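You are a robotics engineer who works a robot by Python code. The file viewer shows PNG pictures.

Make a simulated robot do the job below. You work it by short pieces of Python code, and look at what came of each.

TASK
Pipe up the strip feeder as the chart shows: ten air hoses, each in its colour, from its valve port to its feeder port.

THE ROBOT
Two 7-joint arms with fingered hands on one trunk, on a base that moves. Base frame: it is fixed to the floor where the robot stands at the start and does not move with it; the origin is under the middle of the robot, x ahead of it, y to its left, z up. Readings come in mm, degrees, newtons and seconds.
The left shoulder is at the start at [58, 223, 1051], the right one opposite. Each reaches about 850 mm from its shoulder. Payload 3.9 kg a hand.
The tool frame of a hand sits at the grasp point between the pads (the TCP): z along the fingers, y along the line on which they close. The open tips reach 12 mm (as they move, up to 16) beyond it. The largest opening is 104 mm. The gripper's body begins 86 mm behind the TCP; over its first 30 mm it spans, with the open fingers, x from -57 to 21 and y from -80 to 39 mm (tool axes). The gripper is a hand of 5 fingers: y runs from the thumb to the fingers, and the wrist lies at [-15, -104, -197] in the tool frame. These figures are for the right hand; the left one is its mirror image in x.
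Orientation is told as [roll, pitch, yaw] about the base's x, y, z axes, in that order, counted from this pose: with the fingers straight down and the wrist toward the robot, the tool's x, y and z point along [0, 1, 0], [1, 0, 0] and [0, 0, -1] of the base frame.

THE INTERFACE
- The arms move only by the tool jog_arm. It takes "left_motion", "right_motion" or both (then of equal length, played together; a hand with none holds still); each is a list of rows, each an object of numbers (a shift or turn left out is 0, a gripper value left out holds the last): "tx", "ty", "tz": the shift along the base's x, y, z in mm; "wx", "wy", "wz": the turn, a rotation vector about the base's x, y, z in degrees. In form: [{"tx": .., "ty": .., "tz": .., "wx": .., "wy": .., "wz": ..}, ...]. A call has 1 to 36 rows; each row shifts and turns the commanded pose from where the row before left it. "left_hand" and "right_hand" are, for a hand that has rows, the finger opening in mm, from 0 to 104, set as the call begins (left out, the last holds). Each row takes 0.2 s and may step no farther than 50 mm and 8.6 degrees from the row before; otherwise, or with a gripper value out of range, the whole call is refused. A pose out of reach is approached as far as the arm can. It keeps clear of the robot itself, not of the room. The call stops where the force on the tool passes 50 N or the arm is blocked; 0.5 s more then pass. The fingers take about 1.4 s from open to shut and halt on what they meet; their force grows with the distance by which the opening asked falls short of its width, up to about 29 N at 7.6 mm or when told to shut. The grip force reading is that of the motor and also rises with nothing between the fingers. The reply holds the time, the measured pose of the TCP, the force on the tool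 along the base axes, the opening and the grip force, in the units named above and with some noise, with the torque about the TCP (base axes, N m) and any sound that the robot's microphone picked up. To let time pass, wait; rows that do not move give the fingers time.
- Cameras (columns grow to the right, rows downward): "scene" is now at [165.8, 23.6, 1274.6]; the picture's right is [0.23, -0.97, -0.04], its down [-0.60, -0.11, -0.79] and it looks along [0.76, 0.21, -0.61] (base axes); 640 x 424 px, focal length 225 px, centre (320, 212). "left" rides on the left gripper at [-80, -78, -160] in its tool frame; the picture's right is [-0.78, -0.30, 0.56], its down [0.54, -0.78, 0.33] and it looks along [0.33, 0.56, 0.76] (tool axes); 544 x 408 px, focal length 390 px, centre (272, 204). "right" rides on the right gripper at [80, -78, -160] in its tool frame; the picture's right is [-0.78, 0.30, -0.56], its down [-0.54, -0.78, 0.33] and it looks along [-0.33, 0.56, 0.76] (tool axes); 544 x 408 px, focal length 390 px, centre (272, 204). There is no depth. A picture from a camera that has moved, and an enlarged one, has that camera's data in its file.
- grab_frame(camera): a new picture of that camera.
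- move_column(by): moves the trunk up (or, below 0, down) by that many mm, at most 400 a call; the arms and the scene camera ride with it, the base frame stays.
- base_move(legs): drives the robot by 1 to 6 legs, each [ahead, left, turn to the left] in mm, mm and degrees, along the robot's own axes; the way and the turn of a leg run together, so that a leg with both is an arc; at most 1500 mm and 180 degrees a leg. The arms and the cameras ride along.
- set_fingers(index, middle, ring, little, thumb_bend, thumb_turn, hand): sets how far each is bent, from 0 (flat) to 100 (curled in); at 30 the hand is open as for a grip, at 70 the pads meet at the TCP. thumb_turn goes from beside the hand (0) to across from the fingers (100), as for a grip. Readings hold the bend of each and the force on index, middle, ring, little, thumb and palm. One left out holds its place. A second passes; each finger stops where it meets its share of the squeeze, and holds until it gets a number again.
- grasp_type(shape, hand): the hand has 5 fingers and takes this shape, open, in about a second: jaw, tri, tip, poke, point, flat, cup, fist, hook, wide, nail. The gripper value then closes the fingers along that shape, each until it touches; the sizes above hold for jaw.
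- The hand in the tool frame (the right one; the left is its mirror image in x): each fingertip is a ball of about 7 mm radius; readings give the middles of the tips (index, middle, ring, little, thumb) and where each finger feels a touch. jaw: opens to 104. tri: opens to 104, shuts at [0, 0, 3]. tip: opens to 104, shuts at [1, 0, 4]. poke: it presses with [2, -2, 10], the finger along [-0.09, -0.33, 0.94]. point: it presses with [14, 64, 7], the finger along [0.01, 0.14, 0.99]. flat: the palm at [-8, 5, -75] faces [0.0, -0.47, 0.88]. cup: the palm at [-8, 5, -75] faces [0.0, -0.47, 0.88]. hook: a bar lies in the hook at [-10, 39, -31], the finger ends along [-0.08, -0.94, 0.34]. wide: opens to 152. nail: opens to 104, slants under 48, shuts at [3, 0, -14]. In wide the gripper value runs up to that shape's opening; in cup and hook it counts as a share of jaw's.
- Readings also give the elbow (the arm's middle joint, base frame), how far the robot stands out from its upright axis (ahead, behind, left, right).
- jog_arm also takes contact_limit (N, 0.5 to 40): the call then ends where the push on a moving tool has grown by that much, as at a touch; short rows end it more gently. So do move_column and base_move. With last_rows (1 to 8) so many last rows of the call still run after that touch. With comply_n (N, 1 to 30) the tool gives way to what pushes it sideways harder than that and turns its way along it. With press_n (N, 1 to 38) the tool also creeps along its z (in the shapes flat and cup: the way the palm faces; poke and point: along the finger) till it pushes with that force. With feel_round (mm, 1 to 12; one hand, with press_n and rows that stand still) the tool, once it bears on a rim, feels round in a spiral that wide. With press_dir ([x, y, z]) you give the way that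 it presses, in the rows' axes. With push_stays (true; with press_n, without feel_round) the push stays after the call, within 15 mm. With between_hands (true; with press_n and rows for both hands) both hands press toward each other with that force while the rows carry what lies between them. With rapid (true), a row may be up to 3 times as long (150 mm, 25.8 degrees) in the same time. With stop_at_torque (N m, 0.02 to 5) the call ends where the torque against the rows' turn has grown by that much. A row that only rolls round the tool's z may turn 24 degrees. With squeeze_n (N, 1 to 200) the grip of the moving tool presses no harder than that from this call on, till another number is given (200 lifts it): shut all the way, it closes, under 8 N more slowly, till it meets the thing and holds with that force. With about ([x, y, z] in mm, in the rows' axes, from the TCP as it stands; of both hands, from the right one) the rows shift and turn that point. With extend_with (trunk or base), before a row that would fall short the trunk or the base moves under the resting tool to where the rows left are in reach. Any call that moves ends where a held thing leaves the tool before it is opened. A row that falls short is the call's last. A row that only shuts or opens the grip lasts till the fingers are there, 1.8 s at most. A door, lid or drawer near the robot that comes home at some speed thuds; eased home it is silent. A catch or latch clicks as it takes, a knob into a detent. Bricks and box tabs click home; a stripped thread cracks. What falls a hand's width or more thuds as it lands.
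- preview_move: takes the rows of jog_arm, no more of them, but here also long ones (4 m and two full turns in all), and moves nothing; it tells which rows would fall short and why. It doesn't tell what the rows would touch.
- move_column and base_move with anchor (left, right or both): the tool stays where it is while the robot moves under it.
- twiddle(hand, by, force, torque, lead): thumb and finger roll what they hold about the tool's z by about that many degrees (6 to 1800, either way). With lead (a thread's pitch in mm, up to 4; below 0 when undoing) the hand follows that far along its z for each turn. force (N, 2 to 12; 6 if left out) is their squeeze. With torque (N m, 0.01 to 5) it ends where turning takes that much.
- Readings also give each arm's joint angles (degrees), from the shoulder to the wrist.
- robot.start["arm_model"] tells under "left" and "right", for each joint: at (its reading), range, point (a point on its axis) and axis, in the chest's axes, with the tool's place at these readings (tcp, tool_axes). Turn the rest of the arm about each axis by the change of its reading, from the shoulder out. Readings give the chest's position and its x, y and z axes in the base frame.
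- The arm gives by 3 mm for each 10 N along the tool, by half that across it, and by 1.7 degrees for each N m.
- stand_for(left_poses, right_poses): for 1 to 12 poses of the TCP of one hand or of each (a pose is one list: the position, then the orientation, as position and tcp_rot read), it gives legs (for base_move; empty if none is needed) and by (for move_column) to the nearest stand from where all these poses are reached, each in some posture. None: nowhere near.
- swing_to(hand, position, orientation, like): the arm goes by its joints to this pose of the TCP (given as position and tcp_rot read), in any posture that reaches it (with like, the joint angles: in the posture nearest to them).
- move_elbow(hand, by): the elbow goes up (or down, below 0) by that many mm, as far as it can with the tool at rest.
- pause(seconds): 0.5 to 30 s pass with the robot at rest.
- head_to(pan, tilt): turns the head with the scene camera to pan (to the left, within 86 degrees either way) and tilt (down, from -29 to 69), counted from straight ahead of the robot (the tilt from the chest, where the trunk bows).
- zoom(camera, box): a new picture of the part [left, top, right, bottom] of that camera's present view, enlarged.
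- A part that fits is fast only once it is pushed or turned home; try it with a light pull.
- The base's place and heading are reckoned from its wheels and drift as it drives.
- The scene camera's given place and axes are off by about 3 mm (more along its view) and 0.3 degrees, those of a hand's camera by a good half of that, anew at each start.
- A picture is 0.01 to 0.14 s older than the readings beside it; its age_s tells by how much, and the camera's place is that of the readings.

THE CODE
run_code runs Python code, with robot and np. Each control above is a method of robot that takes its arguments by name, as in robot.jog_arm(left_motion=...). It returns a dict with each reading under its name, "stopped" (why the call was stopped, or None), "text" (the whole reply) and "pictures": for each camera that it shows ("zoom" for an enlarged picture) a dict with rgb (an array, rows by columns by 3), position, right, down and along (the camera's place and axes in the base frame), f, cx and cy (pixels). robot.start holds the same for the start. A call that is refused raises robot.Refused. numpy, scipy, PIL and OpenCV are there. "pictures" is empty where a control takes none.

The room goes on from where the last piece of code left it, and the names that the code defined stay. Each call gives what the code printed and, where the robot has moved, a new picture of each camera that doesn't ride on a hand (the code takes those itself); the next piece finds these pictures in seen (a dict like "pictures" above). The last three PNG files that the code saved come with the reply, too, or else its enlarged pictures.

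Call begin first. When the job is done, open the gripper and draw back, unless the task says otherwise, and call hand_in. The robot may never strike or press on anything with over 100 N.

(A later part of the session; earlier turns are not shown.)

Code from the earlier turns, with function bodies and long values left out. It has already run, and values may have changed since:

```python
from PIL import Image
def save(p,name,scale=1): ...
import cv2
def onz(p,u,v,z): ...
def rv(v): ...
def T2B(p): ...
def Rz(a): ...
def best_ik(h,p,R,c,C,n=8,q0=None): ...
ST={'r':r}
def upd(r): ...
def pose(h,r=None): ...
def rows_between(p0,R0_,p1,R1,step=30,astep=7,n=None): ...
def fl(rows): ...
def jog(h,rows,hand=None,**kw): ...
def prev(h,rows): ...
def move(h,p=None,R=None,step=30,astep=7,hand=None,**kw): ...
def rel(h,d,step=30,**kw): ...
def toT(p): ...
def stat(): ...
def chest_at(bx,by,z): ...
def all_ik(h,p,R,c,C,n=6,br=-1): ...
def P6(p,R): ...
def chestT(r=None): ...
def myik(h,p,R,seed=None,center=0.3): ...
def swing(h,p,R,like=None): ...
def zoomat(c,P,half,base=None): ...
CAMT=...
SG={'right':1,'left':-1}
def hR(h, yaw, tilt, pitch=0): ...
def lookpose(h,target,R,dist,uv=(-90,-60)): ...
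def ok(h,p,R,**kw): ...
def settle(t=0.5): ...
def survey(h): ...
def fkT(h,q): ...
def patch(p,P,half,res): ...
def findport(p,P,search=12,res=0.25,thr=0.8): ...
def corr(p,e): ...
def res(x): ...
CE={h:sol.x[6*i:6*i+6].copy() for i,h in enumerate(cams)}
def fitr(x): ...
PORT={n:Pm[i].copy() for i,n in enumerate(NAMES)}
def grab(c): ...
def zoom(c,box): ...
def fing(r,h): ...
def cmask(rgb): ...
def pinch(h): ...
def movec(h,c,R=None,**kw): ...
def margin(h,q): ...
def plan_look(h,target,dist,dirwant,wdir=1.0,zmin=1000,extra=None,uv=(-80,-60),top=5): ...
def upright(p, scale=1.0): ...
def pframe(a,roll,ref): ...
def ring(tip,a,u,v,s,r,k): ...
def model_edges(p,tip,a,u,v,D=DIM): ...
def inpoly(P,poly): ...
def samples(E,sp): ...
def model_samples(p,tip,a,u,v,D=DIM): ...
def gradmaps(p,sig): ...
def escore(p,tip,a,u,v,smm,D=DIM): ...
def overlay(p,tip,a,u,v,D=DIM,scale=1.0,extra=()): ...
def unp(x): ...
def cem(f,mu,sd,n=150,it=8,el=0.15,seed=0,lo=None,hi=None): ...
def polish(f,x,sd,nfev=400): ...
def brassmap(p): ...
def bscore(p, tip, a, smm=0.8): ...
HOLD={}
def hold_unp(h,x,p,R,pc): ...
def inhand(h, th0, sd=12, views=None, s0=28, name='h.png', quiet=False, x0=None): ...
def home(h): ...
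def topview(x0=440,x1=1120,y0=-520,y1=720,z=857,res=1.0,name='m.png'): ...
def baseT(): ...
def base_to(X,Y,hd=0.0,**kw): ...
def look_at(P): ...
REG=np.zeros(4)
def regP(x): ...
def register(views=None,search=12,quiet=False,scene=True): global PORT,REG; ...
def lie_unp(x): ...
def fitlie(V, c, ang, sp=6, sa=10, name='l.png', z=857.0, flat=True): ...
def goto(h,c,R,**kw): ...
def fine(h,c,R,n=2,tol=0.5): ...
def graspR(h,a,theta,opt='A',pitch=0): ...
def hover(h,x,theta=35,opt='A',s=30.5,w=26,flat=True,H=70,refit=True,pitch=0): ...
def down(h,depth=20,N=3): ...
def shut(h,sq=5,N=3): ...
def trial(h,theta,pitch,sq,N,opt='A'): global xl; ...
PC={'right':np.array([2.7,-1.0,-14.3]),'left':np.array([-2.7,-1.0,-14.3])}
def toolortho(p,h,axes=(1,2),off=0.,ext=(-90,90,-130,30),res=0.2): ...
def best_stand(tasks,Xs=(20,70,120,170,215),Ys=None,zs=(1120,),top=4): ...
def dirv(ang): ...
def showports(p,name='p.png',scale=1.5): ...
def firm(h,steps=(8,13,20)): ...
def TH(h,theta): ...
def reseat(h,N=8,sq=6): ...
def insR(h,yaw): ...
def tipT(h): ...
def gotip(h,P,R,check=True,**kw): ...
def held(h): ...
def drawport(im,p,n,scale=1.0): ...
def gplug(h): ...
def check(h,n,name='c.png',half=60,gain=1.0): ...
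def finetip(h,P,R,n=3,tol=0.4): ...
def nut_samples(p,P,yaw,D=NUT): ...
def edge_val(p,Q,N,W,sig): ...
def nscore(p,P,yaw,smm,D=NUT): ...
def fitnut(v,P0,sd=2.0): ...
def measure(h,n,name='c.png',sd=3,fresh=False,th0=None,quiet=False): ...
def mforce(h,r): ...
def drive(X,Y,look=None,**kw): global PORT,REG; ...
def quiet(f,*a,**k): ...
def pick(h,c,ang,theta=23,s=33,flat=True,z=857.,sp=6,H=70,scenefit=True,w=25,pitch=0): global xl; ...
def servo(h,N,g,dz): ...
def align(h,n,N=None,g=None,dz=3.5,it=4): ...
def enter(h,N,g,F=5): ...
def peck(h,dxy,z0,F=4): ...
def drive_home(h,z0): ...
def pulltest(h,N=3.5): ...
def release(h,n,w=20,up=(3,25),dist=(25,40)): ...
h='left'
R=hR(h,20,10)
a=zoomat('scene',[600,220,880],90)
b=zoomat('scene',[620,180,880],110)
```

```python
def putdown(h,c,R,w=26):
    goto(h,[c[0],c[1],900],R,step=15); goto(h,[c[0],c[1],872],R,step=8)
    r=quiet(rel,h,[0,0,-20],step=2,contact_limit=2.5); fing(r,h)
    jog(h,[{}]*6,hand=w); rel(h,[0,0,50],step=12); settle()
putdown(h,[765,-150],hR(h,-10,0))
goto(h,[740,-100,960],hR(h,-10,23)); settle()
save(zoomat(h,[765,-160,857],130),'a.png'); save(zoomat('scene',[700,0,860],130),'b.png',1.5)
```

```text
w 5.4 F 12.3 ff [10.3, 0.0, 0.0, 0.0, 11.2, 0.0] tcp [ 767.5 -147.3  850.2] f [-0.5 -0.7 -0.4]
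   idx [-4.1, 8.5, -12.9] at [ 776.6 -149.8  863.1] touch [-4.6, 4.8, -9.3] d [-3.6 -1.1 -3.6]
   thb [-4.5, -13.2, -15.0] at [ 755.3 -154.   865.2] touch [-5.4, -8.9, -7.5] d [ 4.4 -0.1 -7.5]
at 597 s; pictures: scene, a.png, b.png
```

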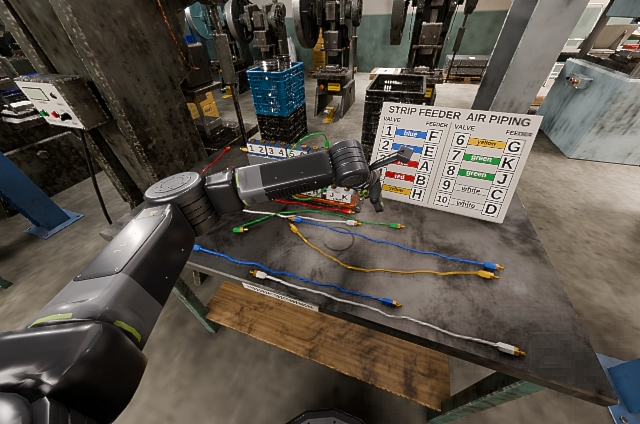

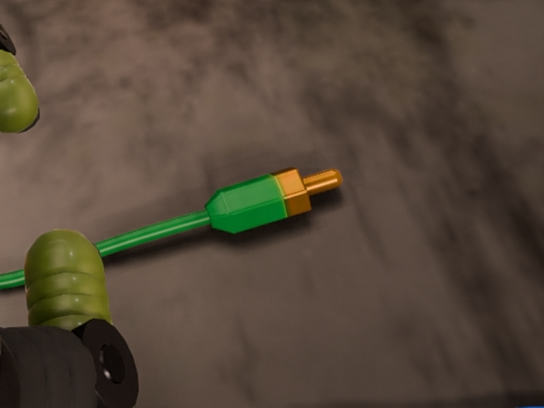

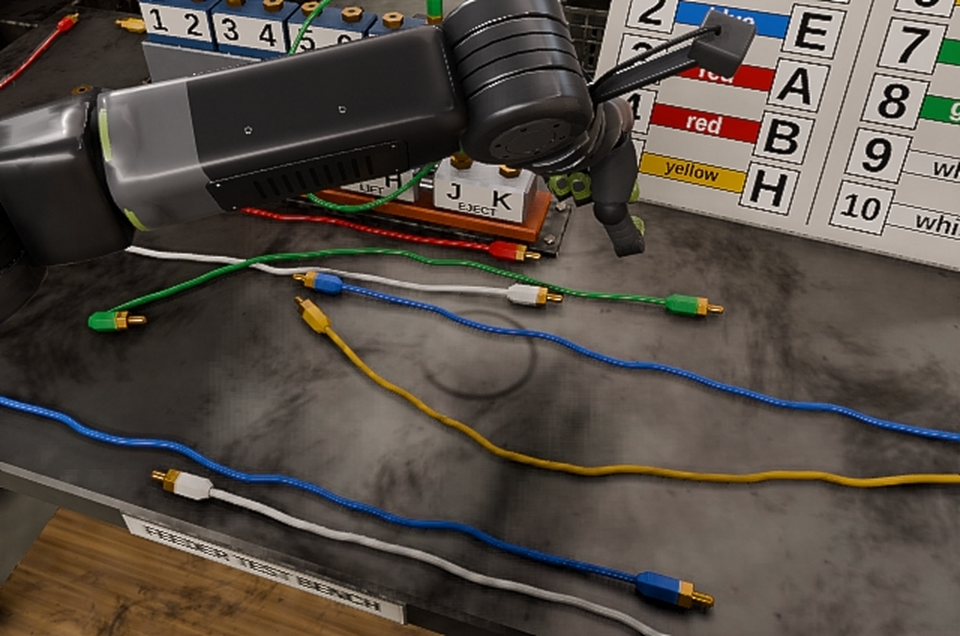

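```python
v=zoomat(h,[765,-160,857],130); t_=onz(v,341,178,857); r_=onz(v,208,215,857); print(t_,r_)
if pick(h,((t_+r_)/2)[:2],np.degrees(np.arctan2(*(t_-r_)[1::-1])),scenefit=False,sp=3,H=0,theta=25):
    goto(h,[740,-255,905],hR(h,0,22),step=8); settle()
    save(zoomat('scene',[700,0,860],130),'b.png',1.5)
```

```text
[ 769.  -183.9  857. ] [ 765.7 -138.9  857. ]
lying [ 768.  -160.3  -85.   857.2    1.    -2. ] score 0.58
w 25.5 F 0.0 ff [0.7, 0.1, 0.1, 0.0, 3.0, 0.1] tcp [ 768.6 -152.7  843.6] f [-0.2  0.9  3.2]
   idx [-1.8, 18.9, -14.0] at [ 787.  -146.6  857. ] touch [3.3, 23.3, -7.4] d [ 4.2  2.2 -8.1]
   thb [-2.1, -20.7, -15.2] at [ 747.6 -150.   858.3] touch [1.5, -22.0, -7.8] d [-1.3 -0.  -8.2]
w 8.8 F 9.0 ff [8.2, 0.1, 0.1, 0.0, 8.4, 0.1] tcp [ 769.4 -152.6  864.7] f [-0.3 -0.6 -0.3]
   idx [-2.9, 10.4, -13.7] at [ 779.5 -148.5  878.3] touch [-3.5, 5.4, -11.6] d [-4.9 -1.9 -1.6]
   thb [-3.9, -14.2, -15.3] at [ 755.1 -151.   880.3] touch [-3.8, -8.6, -11.2] d [ 5.7 -1.1 -3.8]
inhand left th,ph,s,n,y,roll [158.5  -3.   33.9  -1.4   1.2 -27.4] score 0.59 tip [ 770.1 -183.5  879.9] axis [  3.9 -99.7   6.2]
at 616 s; pictures: scene, l.png, h.png, b.png
```

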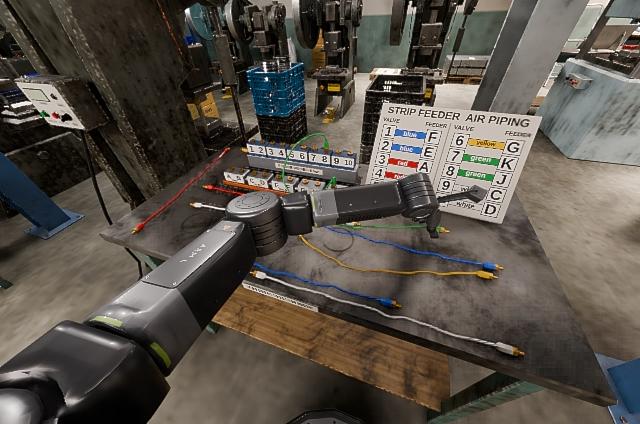

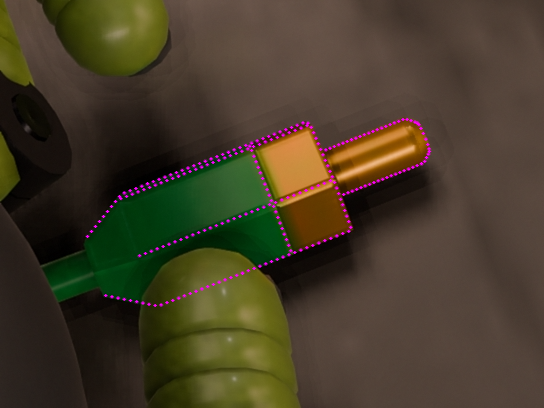

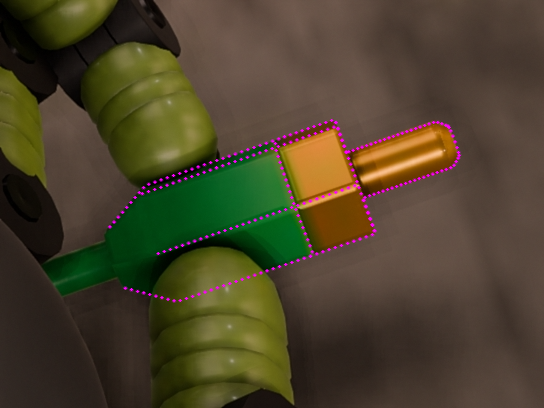

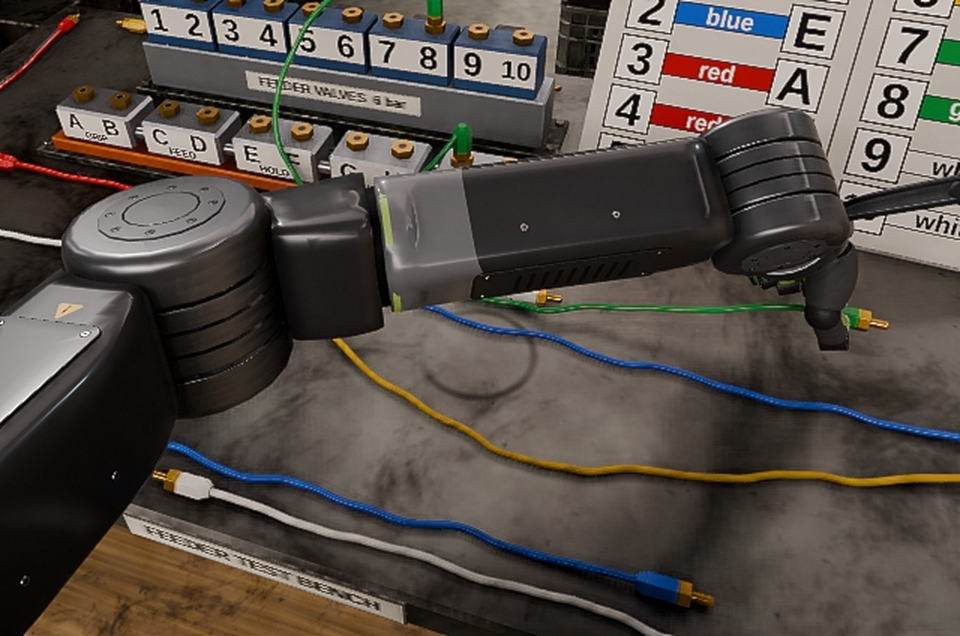

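```python
def carry(h,n,yaw,via=(-90,0,90),up=100,dz=10):
    c=pinch(h)
    if c[2]<950: goto(h,c+[0,0,up],pose(h)[1],step=12)
    R=insR(h,yaw); gotip(h,PORT[n]+via,R,step=14,astep=4)
    if not held(h): raise RuntimeError('lost')
    gotip(h,PORT[n]+[-10,0,40],R,step=12); settle()
    quiet(inhand,h,HOLD[h]['x'][0],x0=HOLD[h]['x'],s0=32,sd=6,name=None)
    R=insR(h,yaw); gotip(h,PORT[n]+[0,0,dz],R,step=8,check=False,contact_limit=6); settle(1)
    return measure(h,n,sd=5)
BIAS=1.0
def servo(h,N,g,dz):
    w=np.degrees(np.cross(g[1],[0,0,-1.])); d=N+[0,0,dz]+BIAS*viewdir(h)-g[0]
    if np.linalg.norm(w)<1.5: w=w*0
    n=int(max(1,np.ceil(np.linalg.norm(w)/3),np.ceil(np.linalg.norm(d)/5))); D=T2B(d)/n; W=T2B(w)/n
    ab=T2B(g[0]-pose(h)[0])
    jog(h,[dict(tx=D[0],ty=D[1],tz=D[2],wx=W[0],wy=W[1],wz=W[2])]*n+[{}]*4,about=[float(v) for v in ab]); settle()
def viewdir(h):
    p,R=pose(h); d=R@(PC[h]-CAMT[h]['p']); d[2]=0; return d/np.linalg.norm(d)
def align(h,n,N=None,g=None,dz=3.0,it=4):
    if N is None: N,g=measure(h,n,sd=5)
    for i in range(it):
        if HOLD[h]['score']<0.42 or np.linalg.norm(N-PORT[n])>5: print('DOUBTFUL'); return False,N,g
        servo(h,N,g,dz); N,g=measure(h,n)
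        e=g[0]-N-BIAS*viewdir(h)
        if np.hypot(e[0],e[1])<0.8 and np.hypot(*g[1][:2])*57.3<3.5: return True,N,g
    return np.hypot(e[0],e[1])<1.3,N,g
N,g=carry(h,'K',62); okk,N,g=align(h,'K',N,g); print(okk)
save(zoomat('scene',[800,50,920],100),'b.png',1.5)
```

```text
hold [170.9   2.1  35.1  -4.4   0.5  27.9] sc 0.53 | nut-PORT [-0.3 -1.7 -1.8] sc 0.60 | tip-nut [2.2 1.  9.8] axis [ 0.  -1.1] cam [ -79.   -75.6 -158.2]
hold [171.3   1.7  34.4  -6.3  -0.4  28. ] sc 0.55 | nut-PORT [-0.4  0.9 -1.5] sc 0.62 | tip-nut [0.8 0.1 3.9] axis [-0.6 -0.9] cam [ -78.   -77.2 -157.3]
True
at 631 s; pictures: scene, c.png, b.png
```

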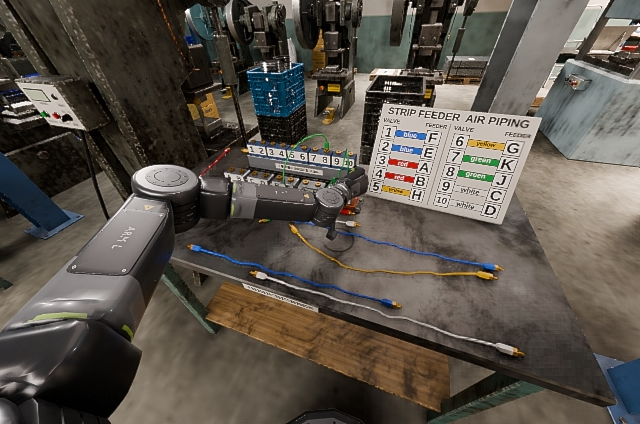

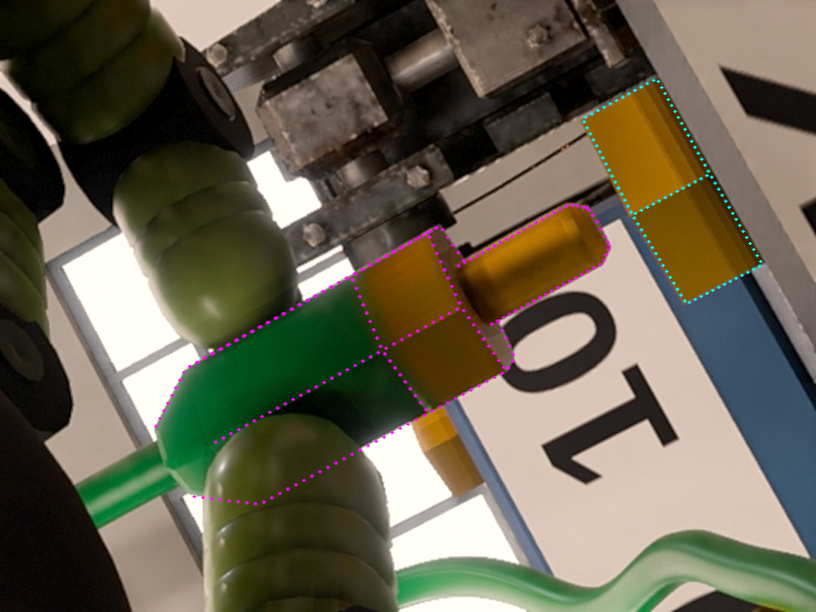

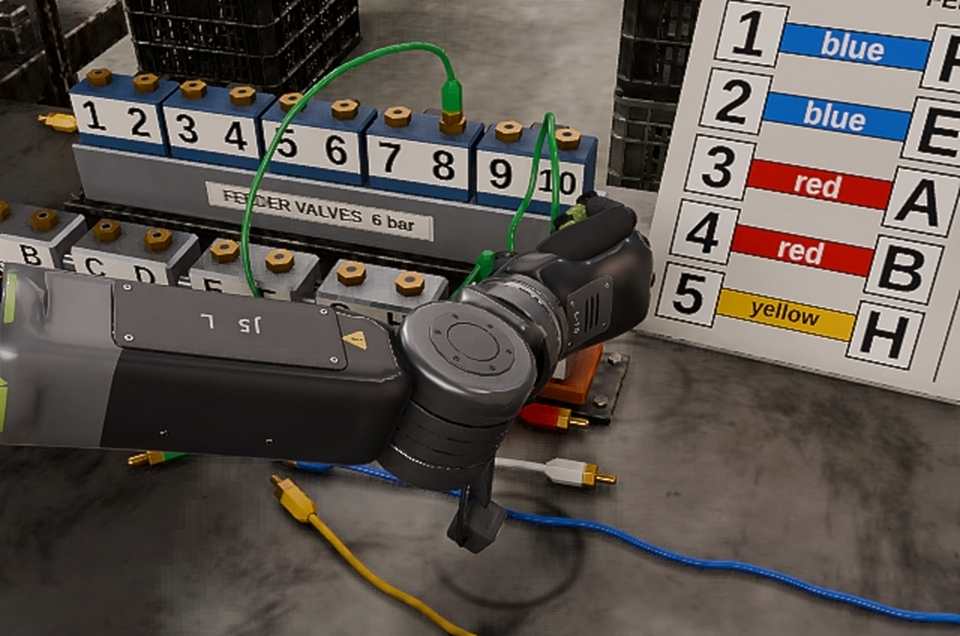

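```python
def enter(h,N,g,F=4):
    z0=pose(h)[0][2]-(g[0][2]-N[2])
    r=jog(h,[dict(tz=-1.5)]*2+[{}]*2)
    r=jog(h,[{}]*14,press_n=F,press_dir=[0,0,-1]); dep=z0-pose(h)[0][2]; print('enter depth',round(dep,1),mforce(h,r),r[h+'_finger forces'])
    return z0,dep
def seek(h,n,z0,dep,tries=4):
    for i in range(tries):
        N,g=measure(h,n); d=N[2]-g[0][2]
        if d>1.8: return True
        if HOLD[h]['score']<0.4: return False
        e=(N+BIAS*viewdir(h)-g[0])[:2]
        if np.linalg.norm(e)<0.9: e=viewdir(h)[:2]*(1.2 if i%2==0 else -2.4)+e
        peck(h,e,z0)
    N,g=measure(h,n); return N[2]-g[0][2]>1.8
def pivot(h,deg):
    p,R=pose(h); ax=np.cross(R[:,2],[0,0,-1.]); ax/=np.linalg.norm(ax); n=int(np.ceil(abs(deg)/2)); W=T2B(ax*deg/n)
    c=p+R@(HOLD[h]['tip']-HOLD[h]['a']*HOLD[h]['x'][2])
    r=jog(h,[dict(wx=W[0],wy=W[1],wz=W[2])]*n+[{}]*3,about=[float(v) for v in T2B(c-p)]); HOLD[h]['x'][0]+=SG[h]*deg; print('pivot',mforce(h,r))
z0,dep=enter(h,N,g); inn=seek(h,'K',z0,dep); print(inn)
if inn:
    r=jog(h,[{}]*10,press_n=7,press_dir=[0,0,-1]); print(z0-pose(h)[0][2])
    pivot(h,10); N2,g2=measure(h,'K'); print(grab(h)['position'])
```

```text
enter depth 4.3 [-0.2  0.5  2.8] [19.1, 0.0, 0.0, 0.0, 19.3, 0.1]
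hold [169.9   2.7  33.1  -4.7   0.6  28. ] sc 0.45 | nut-PORT [ 0.3 -1.1 -0.6] sc 0.60 | tip-nut [ 1.3  0.1 -3.8] axis [ 1.2 -1.3] cam [ -78.1  -76.6 -158.9]
True
6.7378789244212385
pivot [3.  0.8 5.4]
hold [161.7   2.6  34.5  -5.4   0.4  26.8] sc 0.46 | nut-PORT [ 1.5 -0.1 -0.6] sc 0.56 | tip-nut [ 1.  -0.  -7.3] axis [ 0.  -2.1] cam [ -78.8  -76.3 -157.9]
[652.9   0.5 920.9]
at 639 s; pictures: scene, c.png
```

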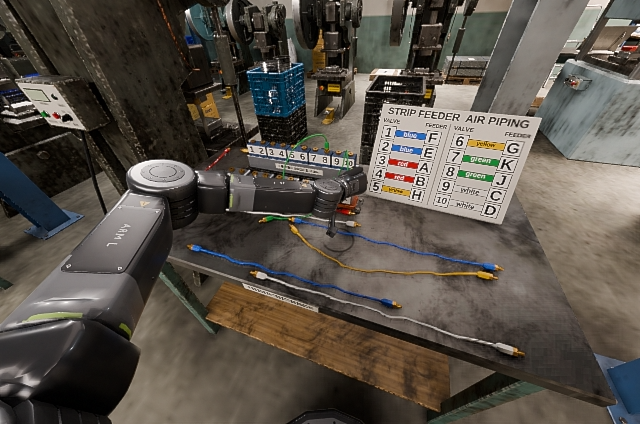

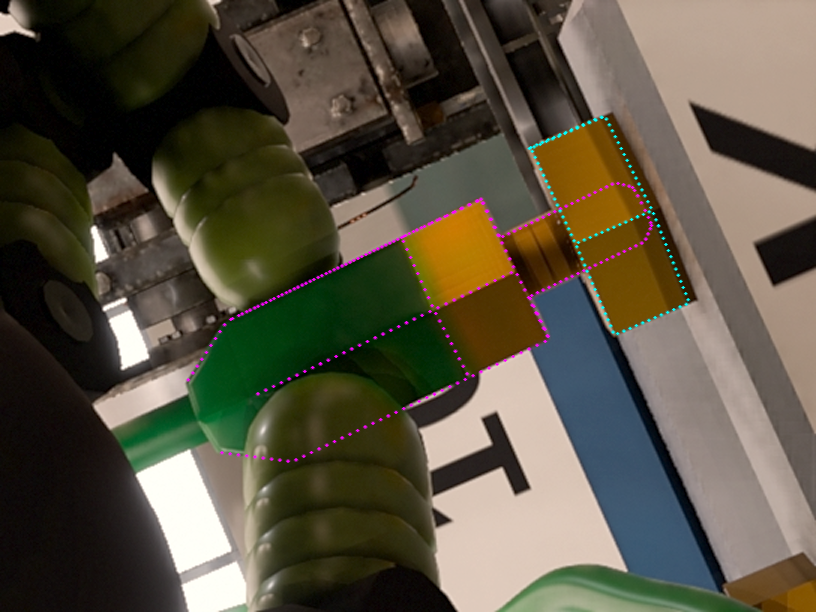

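```python
def finish(h,n,z0,dist=(25,45),up=(3,30),w=20):
    snap=drive_home(h,z0)
    if not snap: print('NO SNAP'); measure(h,n); return False
    okp=pulltest(h); v1=zoomat(h,PORT[n]+[0,0,15],70)
    if not okp: print('PULL FAILED'); save(v1,'a.png'); return False
    release(h,n,dist=dist,up=up,w=w)
    a=np.array(upright(grab(h)).resize((520,520)))[56:464]
    Image.fromarray(np.hstack([v1['rgb'],a])).save('a.png'); return True
if finish(h,'K',z0): save(zoomat('scene',[800,50,920],100),'b.png',1.5)
```

```text
push 12 depth 13.5 [ 2.4  0.7 10.3] 22.0
SOUND heard snap
push 17 depth 18.0 [ 1.6  0.9 13.9] 20.6
pull [ 1.2  2.2 -5.7] steps 8
at 661 s; pictures: scene, a.png, b.png
```

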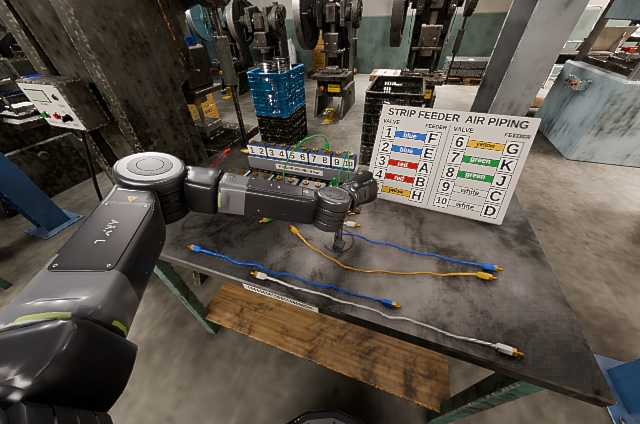

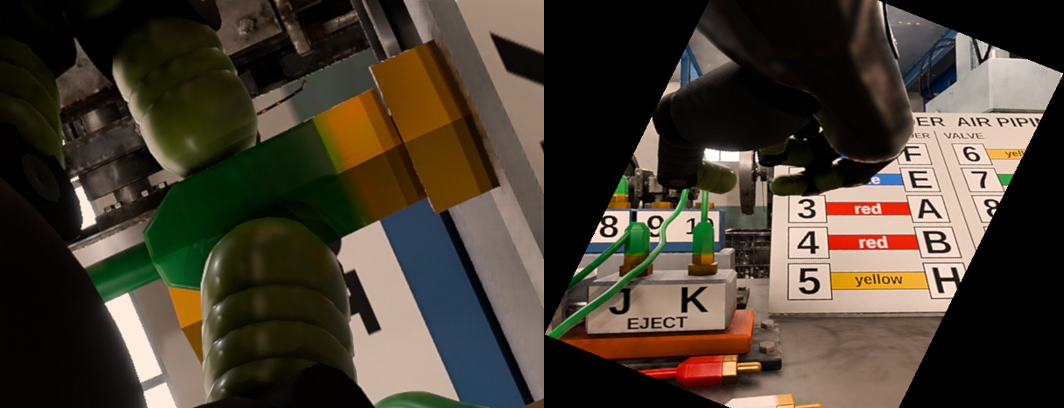

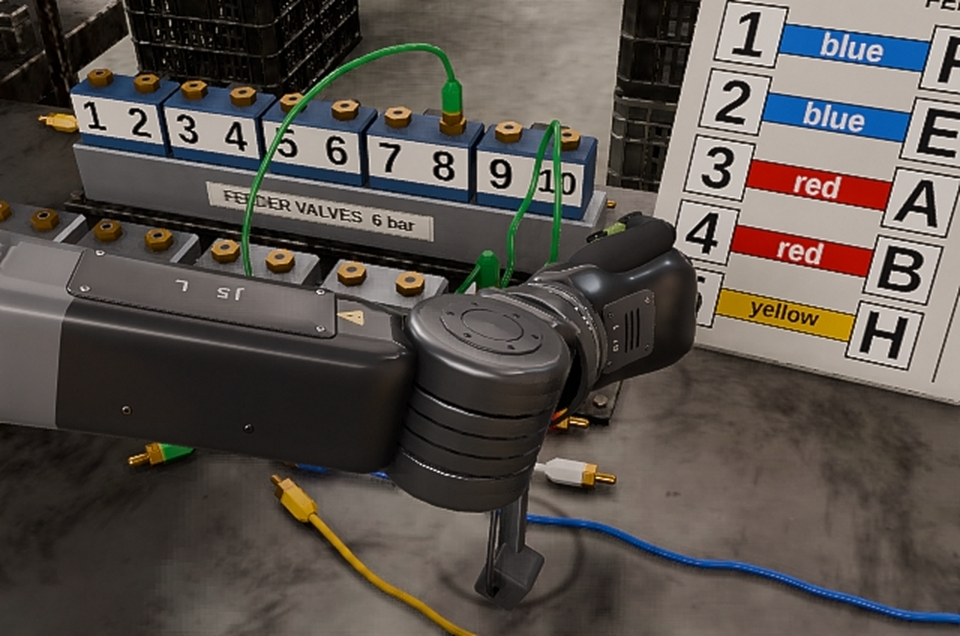

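```python
def leave(h,up=90):
    c=pinch(h); goto(h,c+[-30,0,up],pose(h)[1],step=20); b=baseT()
    goto(h,[b[0]+500,b[1]-SG[h]*150,1130],hR(h,30,-15)); home(h)
leave(h); drive(110,330)
topview(x0=460,x1=1120,y0=-480,y1=650)
```

```text
base [113.3 314.8   0. ]
register 23 [1.69, 4.5, 0.0, 0.36] rms 0.07
at 672 s; pictures: scene, m.png
```

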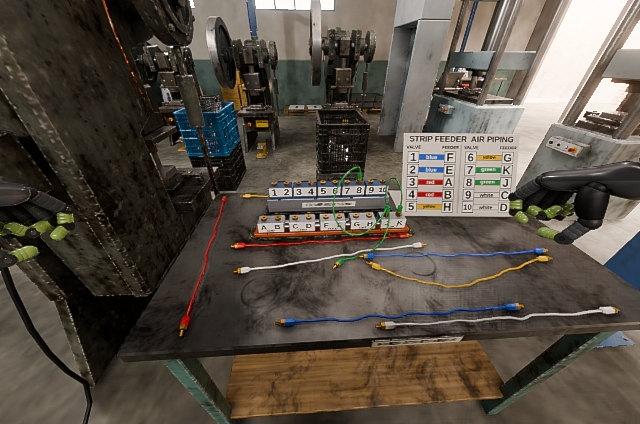

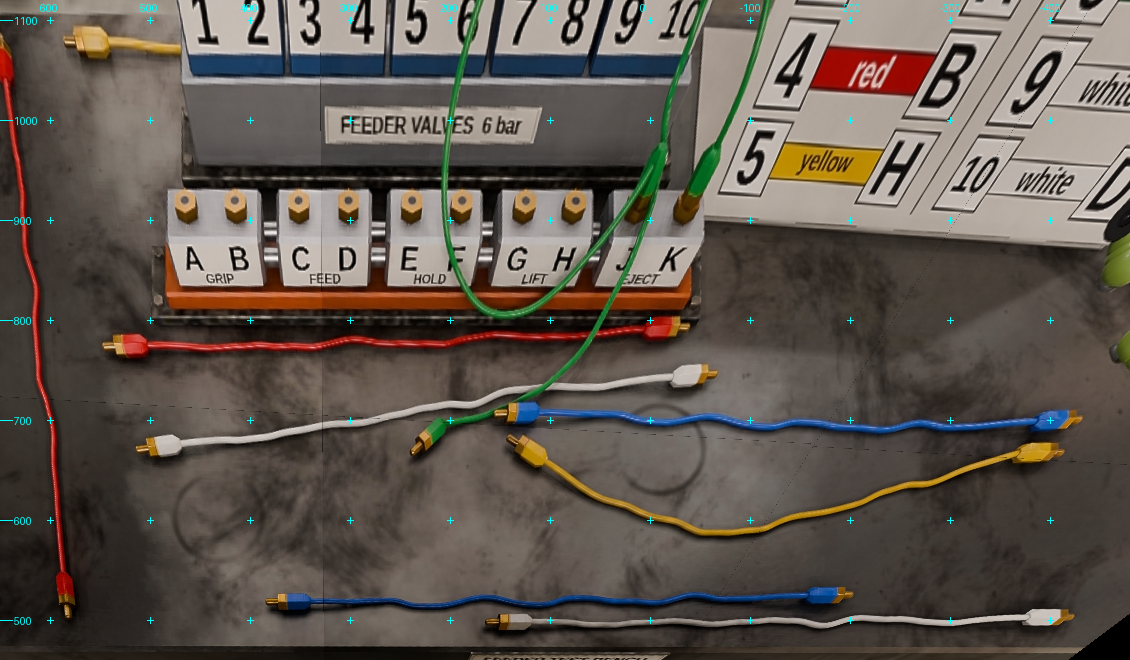

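```python
h='right'; pick(h,[682,222],135,theta=25,w=23)
```

```text
lying [682.  223.6 134.  857.    0.1   0.3] score 0.54
lying [681.5 223.7 133.1 856.8   0.5   5.8] score 0.56
w 22.0 F 0.1 ff [0.0, 0.1, 0.0, 0.0, 0.0, 0.0] tcp [688.  219.8 844. ] f [-0.7 -0.2  3.3]
   idx [2.5, 17.9, -13.5] at [703.3 229.5 857.3]
   thb [2.5, -18.8, -15.2] at [677.2 203.8 858.8]
w 8.4 F 8.8 ff [8.3, 0.0, 0.1, 0.0, 8.0, 0.0] tcp [686.5 219.1 866.8] f [ 0.5 -0.1  0.5]
   idx [3.0, 11.6, -12.9] at [696.9 225.1 879.7] touch [1.8, 7.0, -9.7] d [-3.5 -3.  -3.4]
   thb [3.9, -14.5, -15.2] at [678.  207.1 882.2] touch [5.3, -8.7, -10.8] d [ 2.1  6.3 -3.4]
inhand right th,ph,s,n,y,roll [ 18.5   1.5  34.    4.7   0.5 -23.7] score 0.59 tip [665.2 242.1 880.1] axis [-66.1  74.2  11.5]
at 690 s; pictures: scene, l.png, h.png
```

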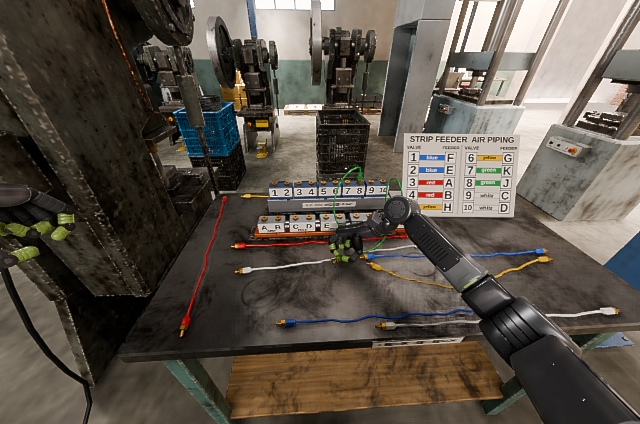

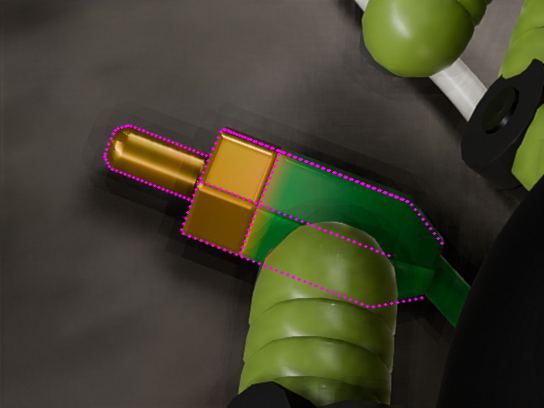

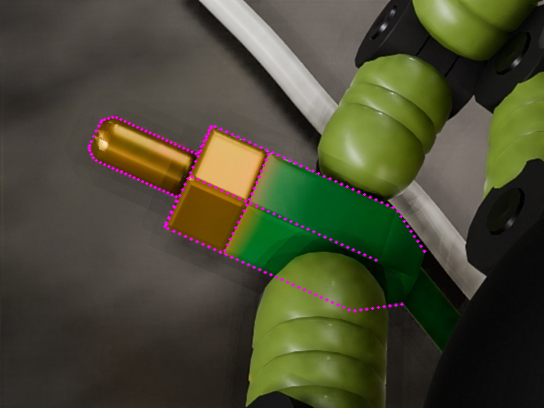

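```python
c=pinch(h); goto(h,c+[0,0,120],pose(h)[1],step=12)
R=insR(h,62); gotip(h,[720,200,1060],R,step=14,astep=4); fing(ST['r'],h)
drive(205,330)
N,g=carry(h,'7',62,via=(-40,50,90)); okk,N,g=align(h,'7',N,g); print(okk)
save(zoomat('scene',[880,100,960],100),'b.png',1.5)
```

```text
w 8.5 F 8.7 ff [9.0, 0.0, 0.0, 0.0, 8.3, 0.0] tcp [ 731.5  194.1 1091.5] f [-0.6  0.3 -0.4]
   idx [3.3, 11.1, -13.2] at [ 724.6  210.2 1092.3] touch [3.0, 6.4, -8.6] d [ 1.7 -6.3 -1.1]
   thb [3.9, -14.5, -15.2] at [ 710.9  188.6 1093. ] touch [4.6, -9.3, -9.7] d [ 6.8  2.2 -2.5]
base [204.8 332.    0.1]
register 15 [-0.12, 4.12, 0.01, 0.35] rms 0.05
hold [ 11.9   1.1  33.5   5.4  -1.1 -27.4] sc 0.45 | nut-PORT [ 1.  -2.7  0.7] sc 0.60 | tip-nut [-2.9  3.3 11.1] axis [-1.3  0.2] cam [  78.8  -77.9 -160.1]
hold [ 11.8   1.2  34.4   3.7  -0.3 -27.5] sc 0.44 | nut-PORT [-1.  -1.2 -1.5] sc 0.37 | tip-nut [ 3.4 -0.6  3. ] axis [-1.3  0.4] cam [  79.7  -76.9 -161.8]
hold [ 14.7   2.2  31.7   8.5  -0.7 -28.1] sc 0.41 | nut-PORT [-1.9 -2.8 -0.3] sc 0.35 | tip-nut [ 8.  -0.6  3.9] axis [ 1.7 -0.1] cam [  78.1  -79.3 -161.7]
DOUBTFUL
False
at 713 s; pictures: scene, c.png, b.png
```

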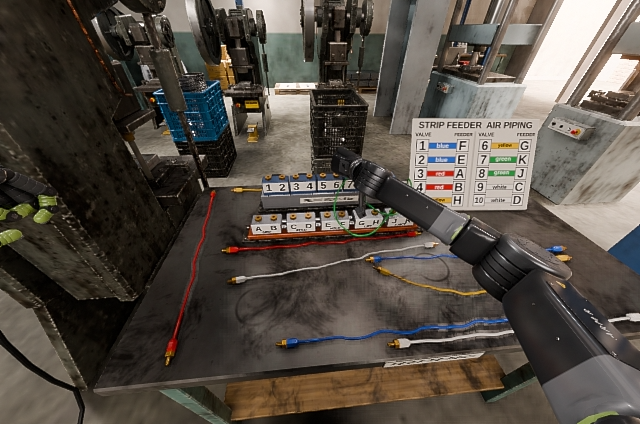

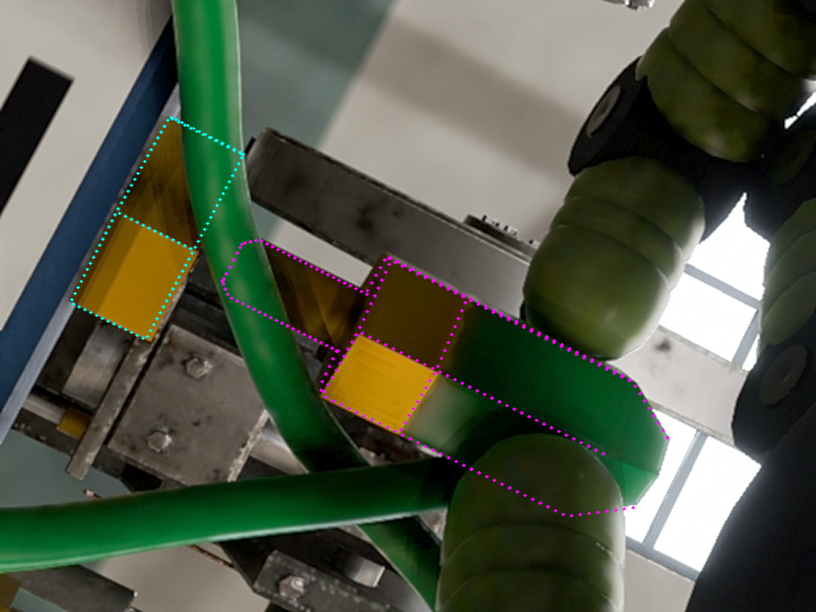

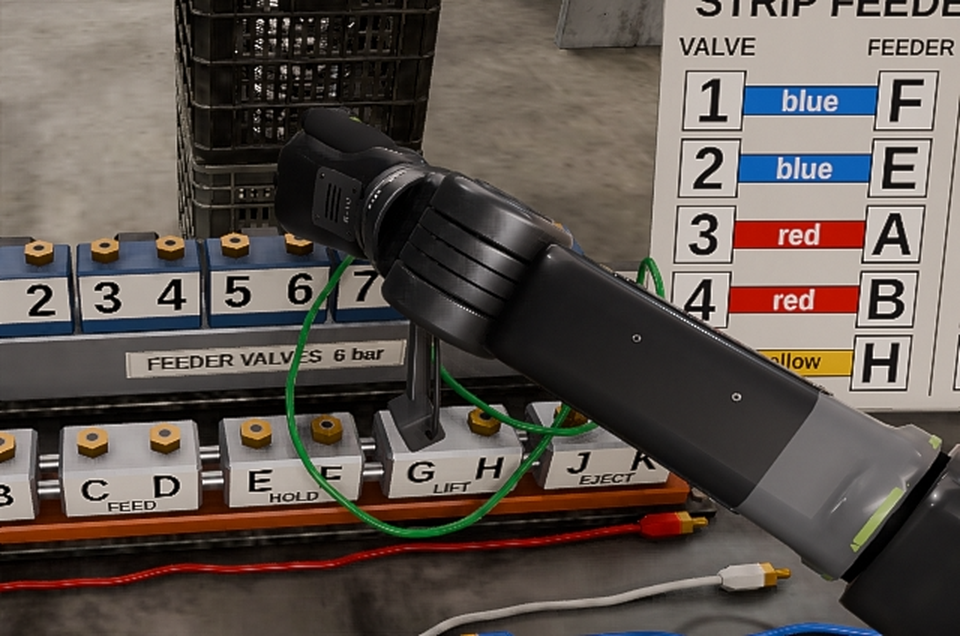

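```python
def _ct(h):
    M=np.array([[-0.7766,0.2982,-0.5551],[-0.5355,-0.7766,0.3319],[-0.3321,0.555,0.7627]]).T; p=np.array([80,-78,-160.])
    if h=='left': M=np.diag([-1,1,1.])@M@np.diag([-1,1,1.]); p=p*[-1,1,1]
    U,_,V=np.linalg.svd(M); M=U@V
    return p+M@CE[h][:3],M@rv(CE[h][3:])
CT={hh:_ct(hh) for hh in ('left','right')}; print(CT['left'][0],CT['right'][0])
def campose(v,h):
    M=np.array([v['right'],v['down'],v['along']]).T; U,_,V=np.linalg.svd(M); R=(U@V)@CT[h][1].T; return v['position']-R@CT[h][0],R
NP={'left':-4.3,'right':4.0}
def fitnut(v,P0,sd=1.5):
    d=P0-v['position']; d/=np.linalg.norm(d)
    def f(x,s): return -nscore(v,P0+x,REG[3]-0.35,s)+0.004*(((x@d)/0.8)**2+(x@x)/9)
    _,x=cem(lambda x:f(x,0.6),[0,0,0],[sd]*3,n=50,it=4); _,x=polish(lambda x:f(x,0.3),x,[.5]*3,150); s,x=polish(lambda x:f(x,0.15),x,[.3]*3,150)
    return P0+x,-s
def measure(h,n,name='c.png',sd=3,quiet=False):
    p,R=pose(h); H=HOLD[h]; pc=H['pc']; x0=H['x'].copy(); x0[3]=0.5*(np.clip(abs(x0[3]),3,5.5)*np.sign(NP[h])+NP[h])
    mid=(PORT[n]+p+R@pc)/2; v=zoomat(h,mid+[0,0,2],82); p,R=campose(v,h)
    def pri(x): return 0.004*((x[1]/5)**2+((x[3]-NP[h])/0.9)**2+(x[4]/1.0)**2+((x[2]-x0[2])/4)**2+((x[0]-x0[0])/12)**2)
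    def f(x,s): return -escore(v,*hold_unp(h,x,p,R,pc)[0],s)+pri(x)
    _,x=cem(lambda x:f(x,0.6),x0,[sd,2,1.5,.7,0.6,5],n=70,it=5); _,x=polish(lambda x:f(x,0.35),x,[2,1,.5,.5,.5,5],300); s,x=polish(lambda x:f(x,0.18),x,[1,1,.3,.3,.3,3],300)
    g,tt,at=hold_unp(h,x,p,R,pc); H.update(x=x,tip=tt,a=at,score=-s)
    N,sn=fitnut(v,PORT[n]); H['sn']=sn
    im=overlay(v,*g,scale=1.25); Q,_,W,_=nut_samples(v,N,REG[3]-0.35)
    im=(255*(im/255.)**0.75).astype(np.uint8)
    for q in Q*1.25: cv2.circle(im,(int(q[0]*16-8),int(q[1]*16-8)),16,(0,255,255),-1,cv2.LINE_AA,4)
    if name: Image.fromarray(im).save(name)
    H['im']=im
    if not quiet: print('hold',x,'sc %.2f'%-s,'| nut-PORT',N-PORT[n],'sc %.2f'%sn,'| tip-nut',g[0]-N,'axis',g[1][:2]*57.3)
    return N,g
BIAS=0.3
HOLD[h]['x']=np.array([11.9,1.1,33.5,4.5,-0.5,-27.4])
rel(h,[0,0,7],step=3); settle(1); N,g=measure(h,'7')
```

```text
[ -78.7  -76.3 -157.6] [  78.4  -79.1 -161.7]
hold [ 12.2   1.2  33.2   5.3  -2.  -27.4] sc 0.44 | nut-PORT [-0.3 -1.9 -0.7] sc 0.46 | tip-nut [ 2.4 -0.1  9.6] axis [-0.9  0.3]
at 715 s; pictures: scene, c.png
```

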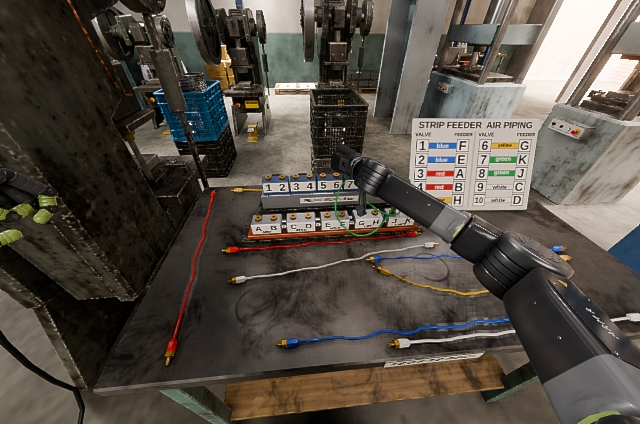

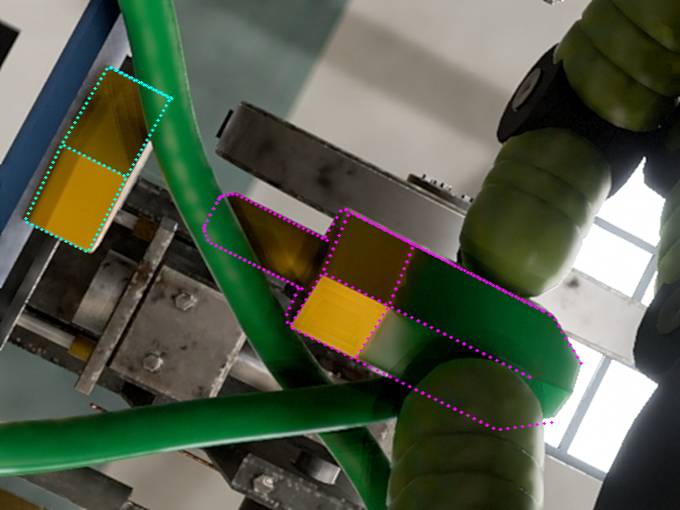

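```python
R=insR(h,62)
rel(h,[0,0,70],step=10); gotip(h,PORT['7']+[0,130,70],R,step=12); gotip(h,PORT['7']+[0,130,10],R,step=10,contact_limit=5); settle()
a=np.array(upright(grab(h)).resize((600,600)))
gotip(h,PORT['7']+[0,0,9],R,step=5,contact_limit=5); settle(1)
b=np.array(upright(grab(h)).resize((600,600))); Image.fromarray(np.hstack([a,b])).save('a.png')
N,g=measure(h,'7',sd=5); fing(ST['r'],h)
```

```text
hold [ 13.9   4.1  33.3   5.   -1.9 -27.4] sc 0.51 | nut-PORT [ 0.3 -0.6 -0.5] sc 0.50 | tip-nut [ 4.9  4.  11.3] axis [2.8 2. ]
w 7.2 F 9.3 ff [9.6, 0.0, 0.0, 0.1, 6.6, 0.0] tcp [ 982.9  156.1 1015.3] f [0.1 0.1 0.2]
   idx [3.1, 11.1, -13.5] at [ 975.9  172.4 1015. ] touch [2.4, 6.1, -9.0] d [ 1.7 -6.5 -0.2]
   thb [3.0, -12.5, -15.1] at [ 963.5  152.3 1015.9] touch [1.2, -8.3, -9.5] d [7.1 1.  0.5]
at 730 s; pictures: scene, a.png, c.png
```

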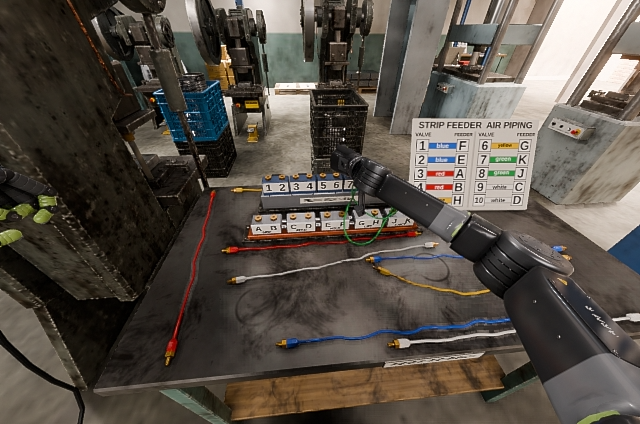

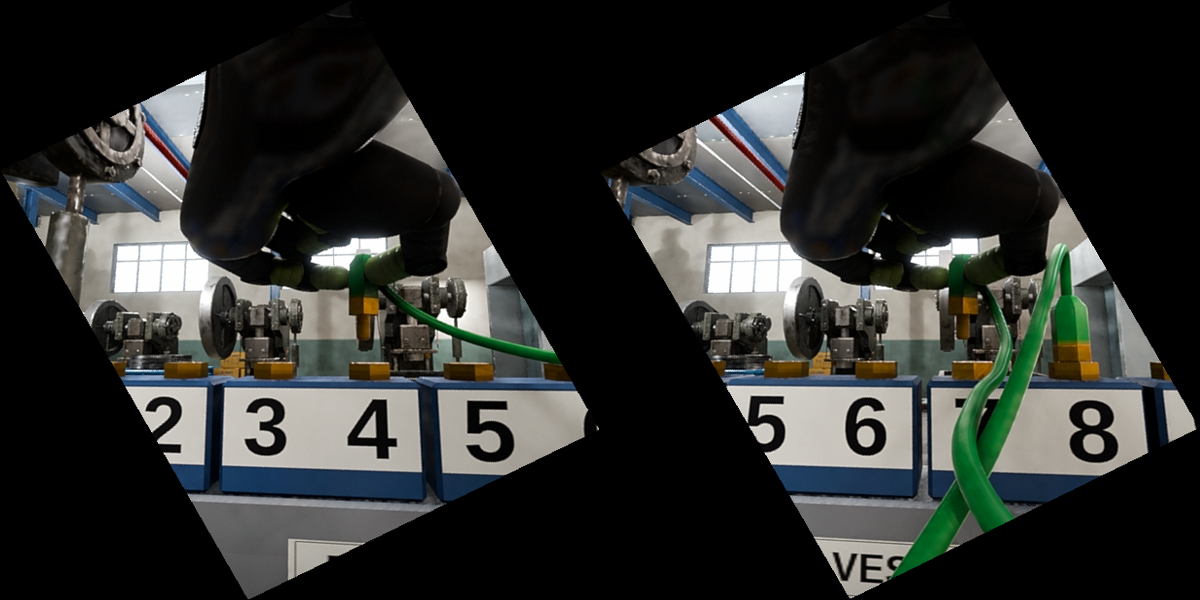

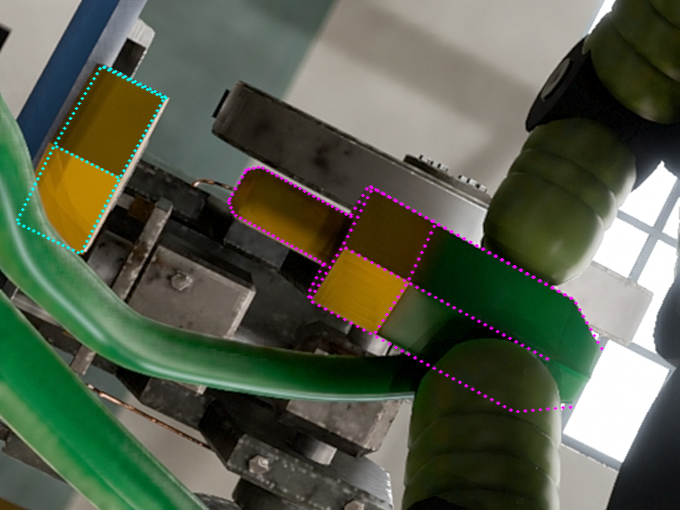

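```python
def insert(h,n,N,g,piv=None,**kw):
    okk,N,g=align(h,n,N,g)
    if not okk: print('NOT ALIGNED'); return False
    global z0
    z0,dep=enter(h,N,g)
    if not seek(h,n,z0,dep): print('NOT IN'); return False
    th=HOLD[h]['x'][0]; th=th if h=='right' else 180-th
    if piv is None: piv=16-th if th<12 else 0
    if piv:
        jog(h,[{}]*10,press_n=7,press_dir=[0,0,-1]); pivot(h,piv)
    return finish(h,n,z0,**kw)
res_=insert(h,'7',N,g); print(res_); save(zoomat('scene',[880,100,960],100),'b.png',1.5)
```

```text
hold [ 12.9   3.3  33.2   5.2  -1.8 -27.4] sc 0.51 | nut-PORT [ 0.2 -1.5 -1.5] sc 0.62 | tip-nut [-0.3 -0.9  3. ] axis [-1.  -0.6]
hold [ 13.    3.3  33.2   5.4  -1.6 -27.4] sc 0.52 | nut-PORT [ 0.2 -1.9  0.6] sc 0.62 | tip-nut [0.6 0.1 2.8] axis [-0.8 -0.8]
enter depth 3.5 [0.7 0.1 2.9] [19.9, 0.0, 0.1, 0.0, 16.1, 0.0]
hold [ 17.8   4.1  32.6   5.4  -1.6 -26.9] sc 0.42 | nut-PORT [-0.1 -0.7 -0.4] sc 0.56 | tip-nut [ 3.1 -0.  -3.3] axis [ 3.9 -2.3]
push 12 depth 7.9 [0.3 0.2 9. ] 20.6
push 17 depth 13.0 [ 0.8 -0.3 15. ] 20.3
push 20 depth 21.5 [ 1.2 -0.5 17.1] 20.3
push 23 depth 26.9 [ 1.4 -1.2 19.4] 23.1
NO SNAP
hold [ 17.    5.5  32.4   5.   -1.3 -36.6] sc 0.18 | nut-PORT [ 0.4 -2.  -0.7] sc 0.34 | tip-nut [  2.4   1.4 -26.2] axis [ 4.6 -0.2]
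False
at 748 s; pictures: scene, c.png, b.png
```

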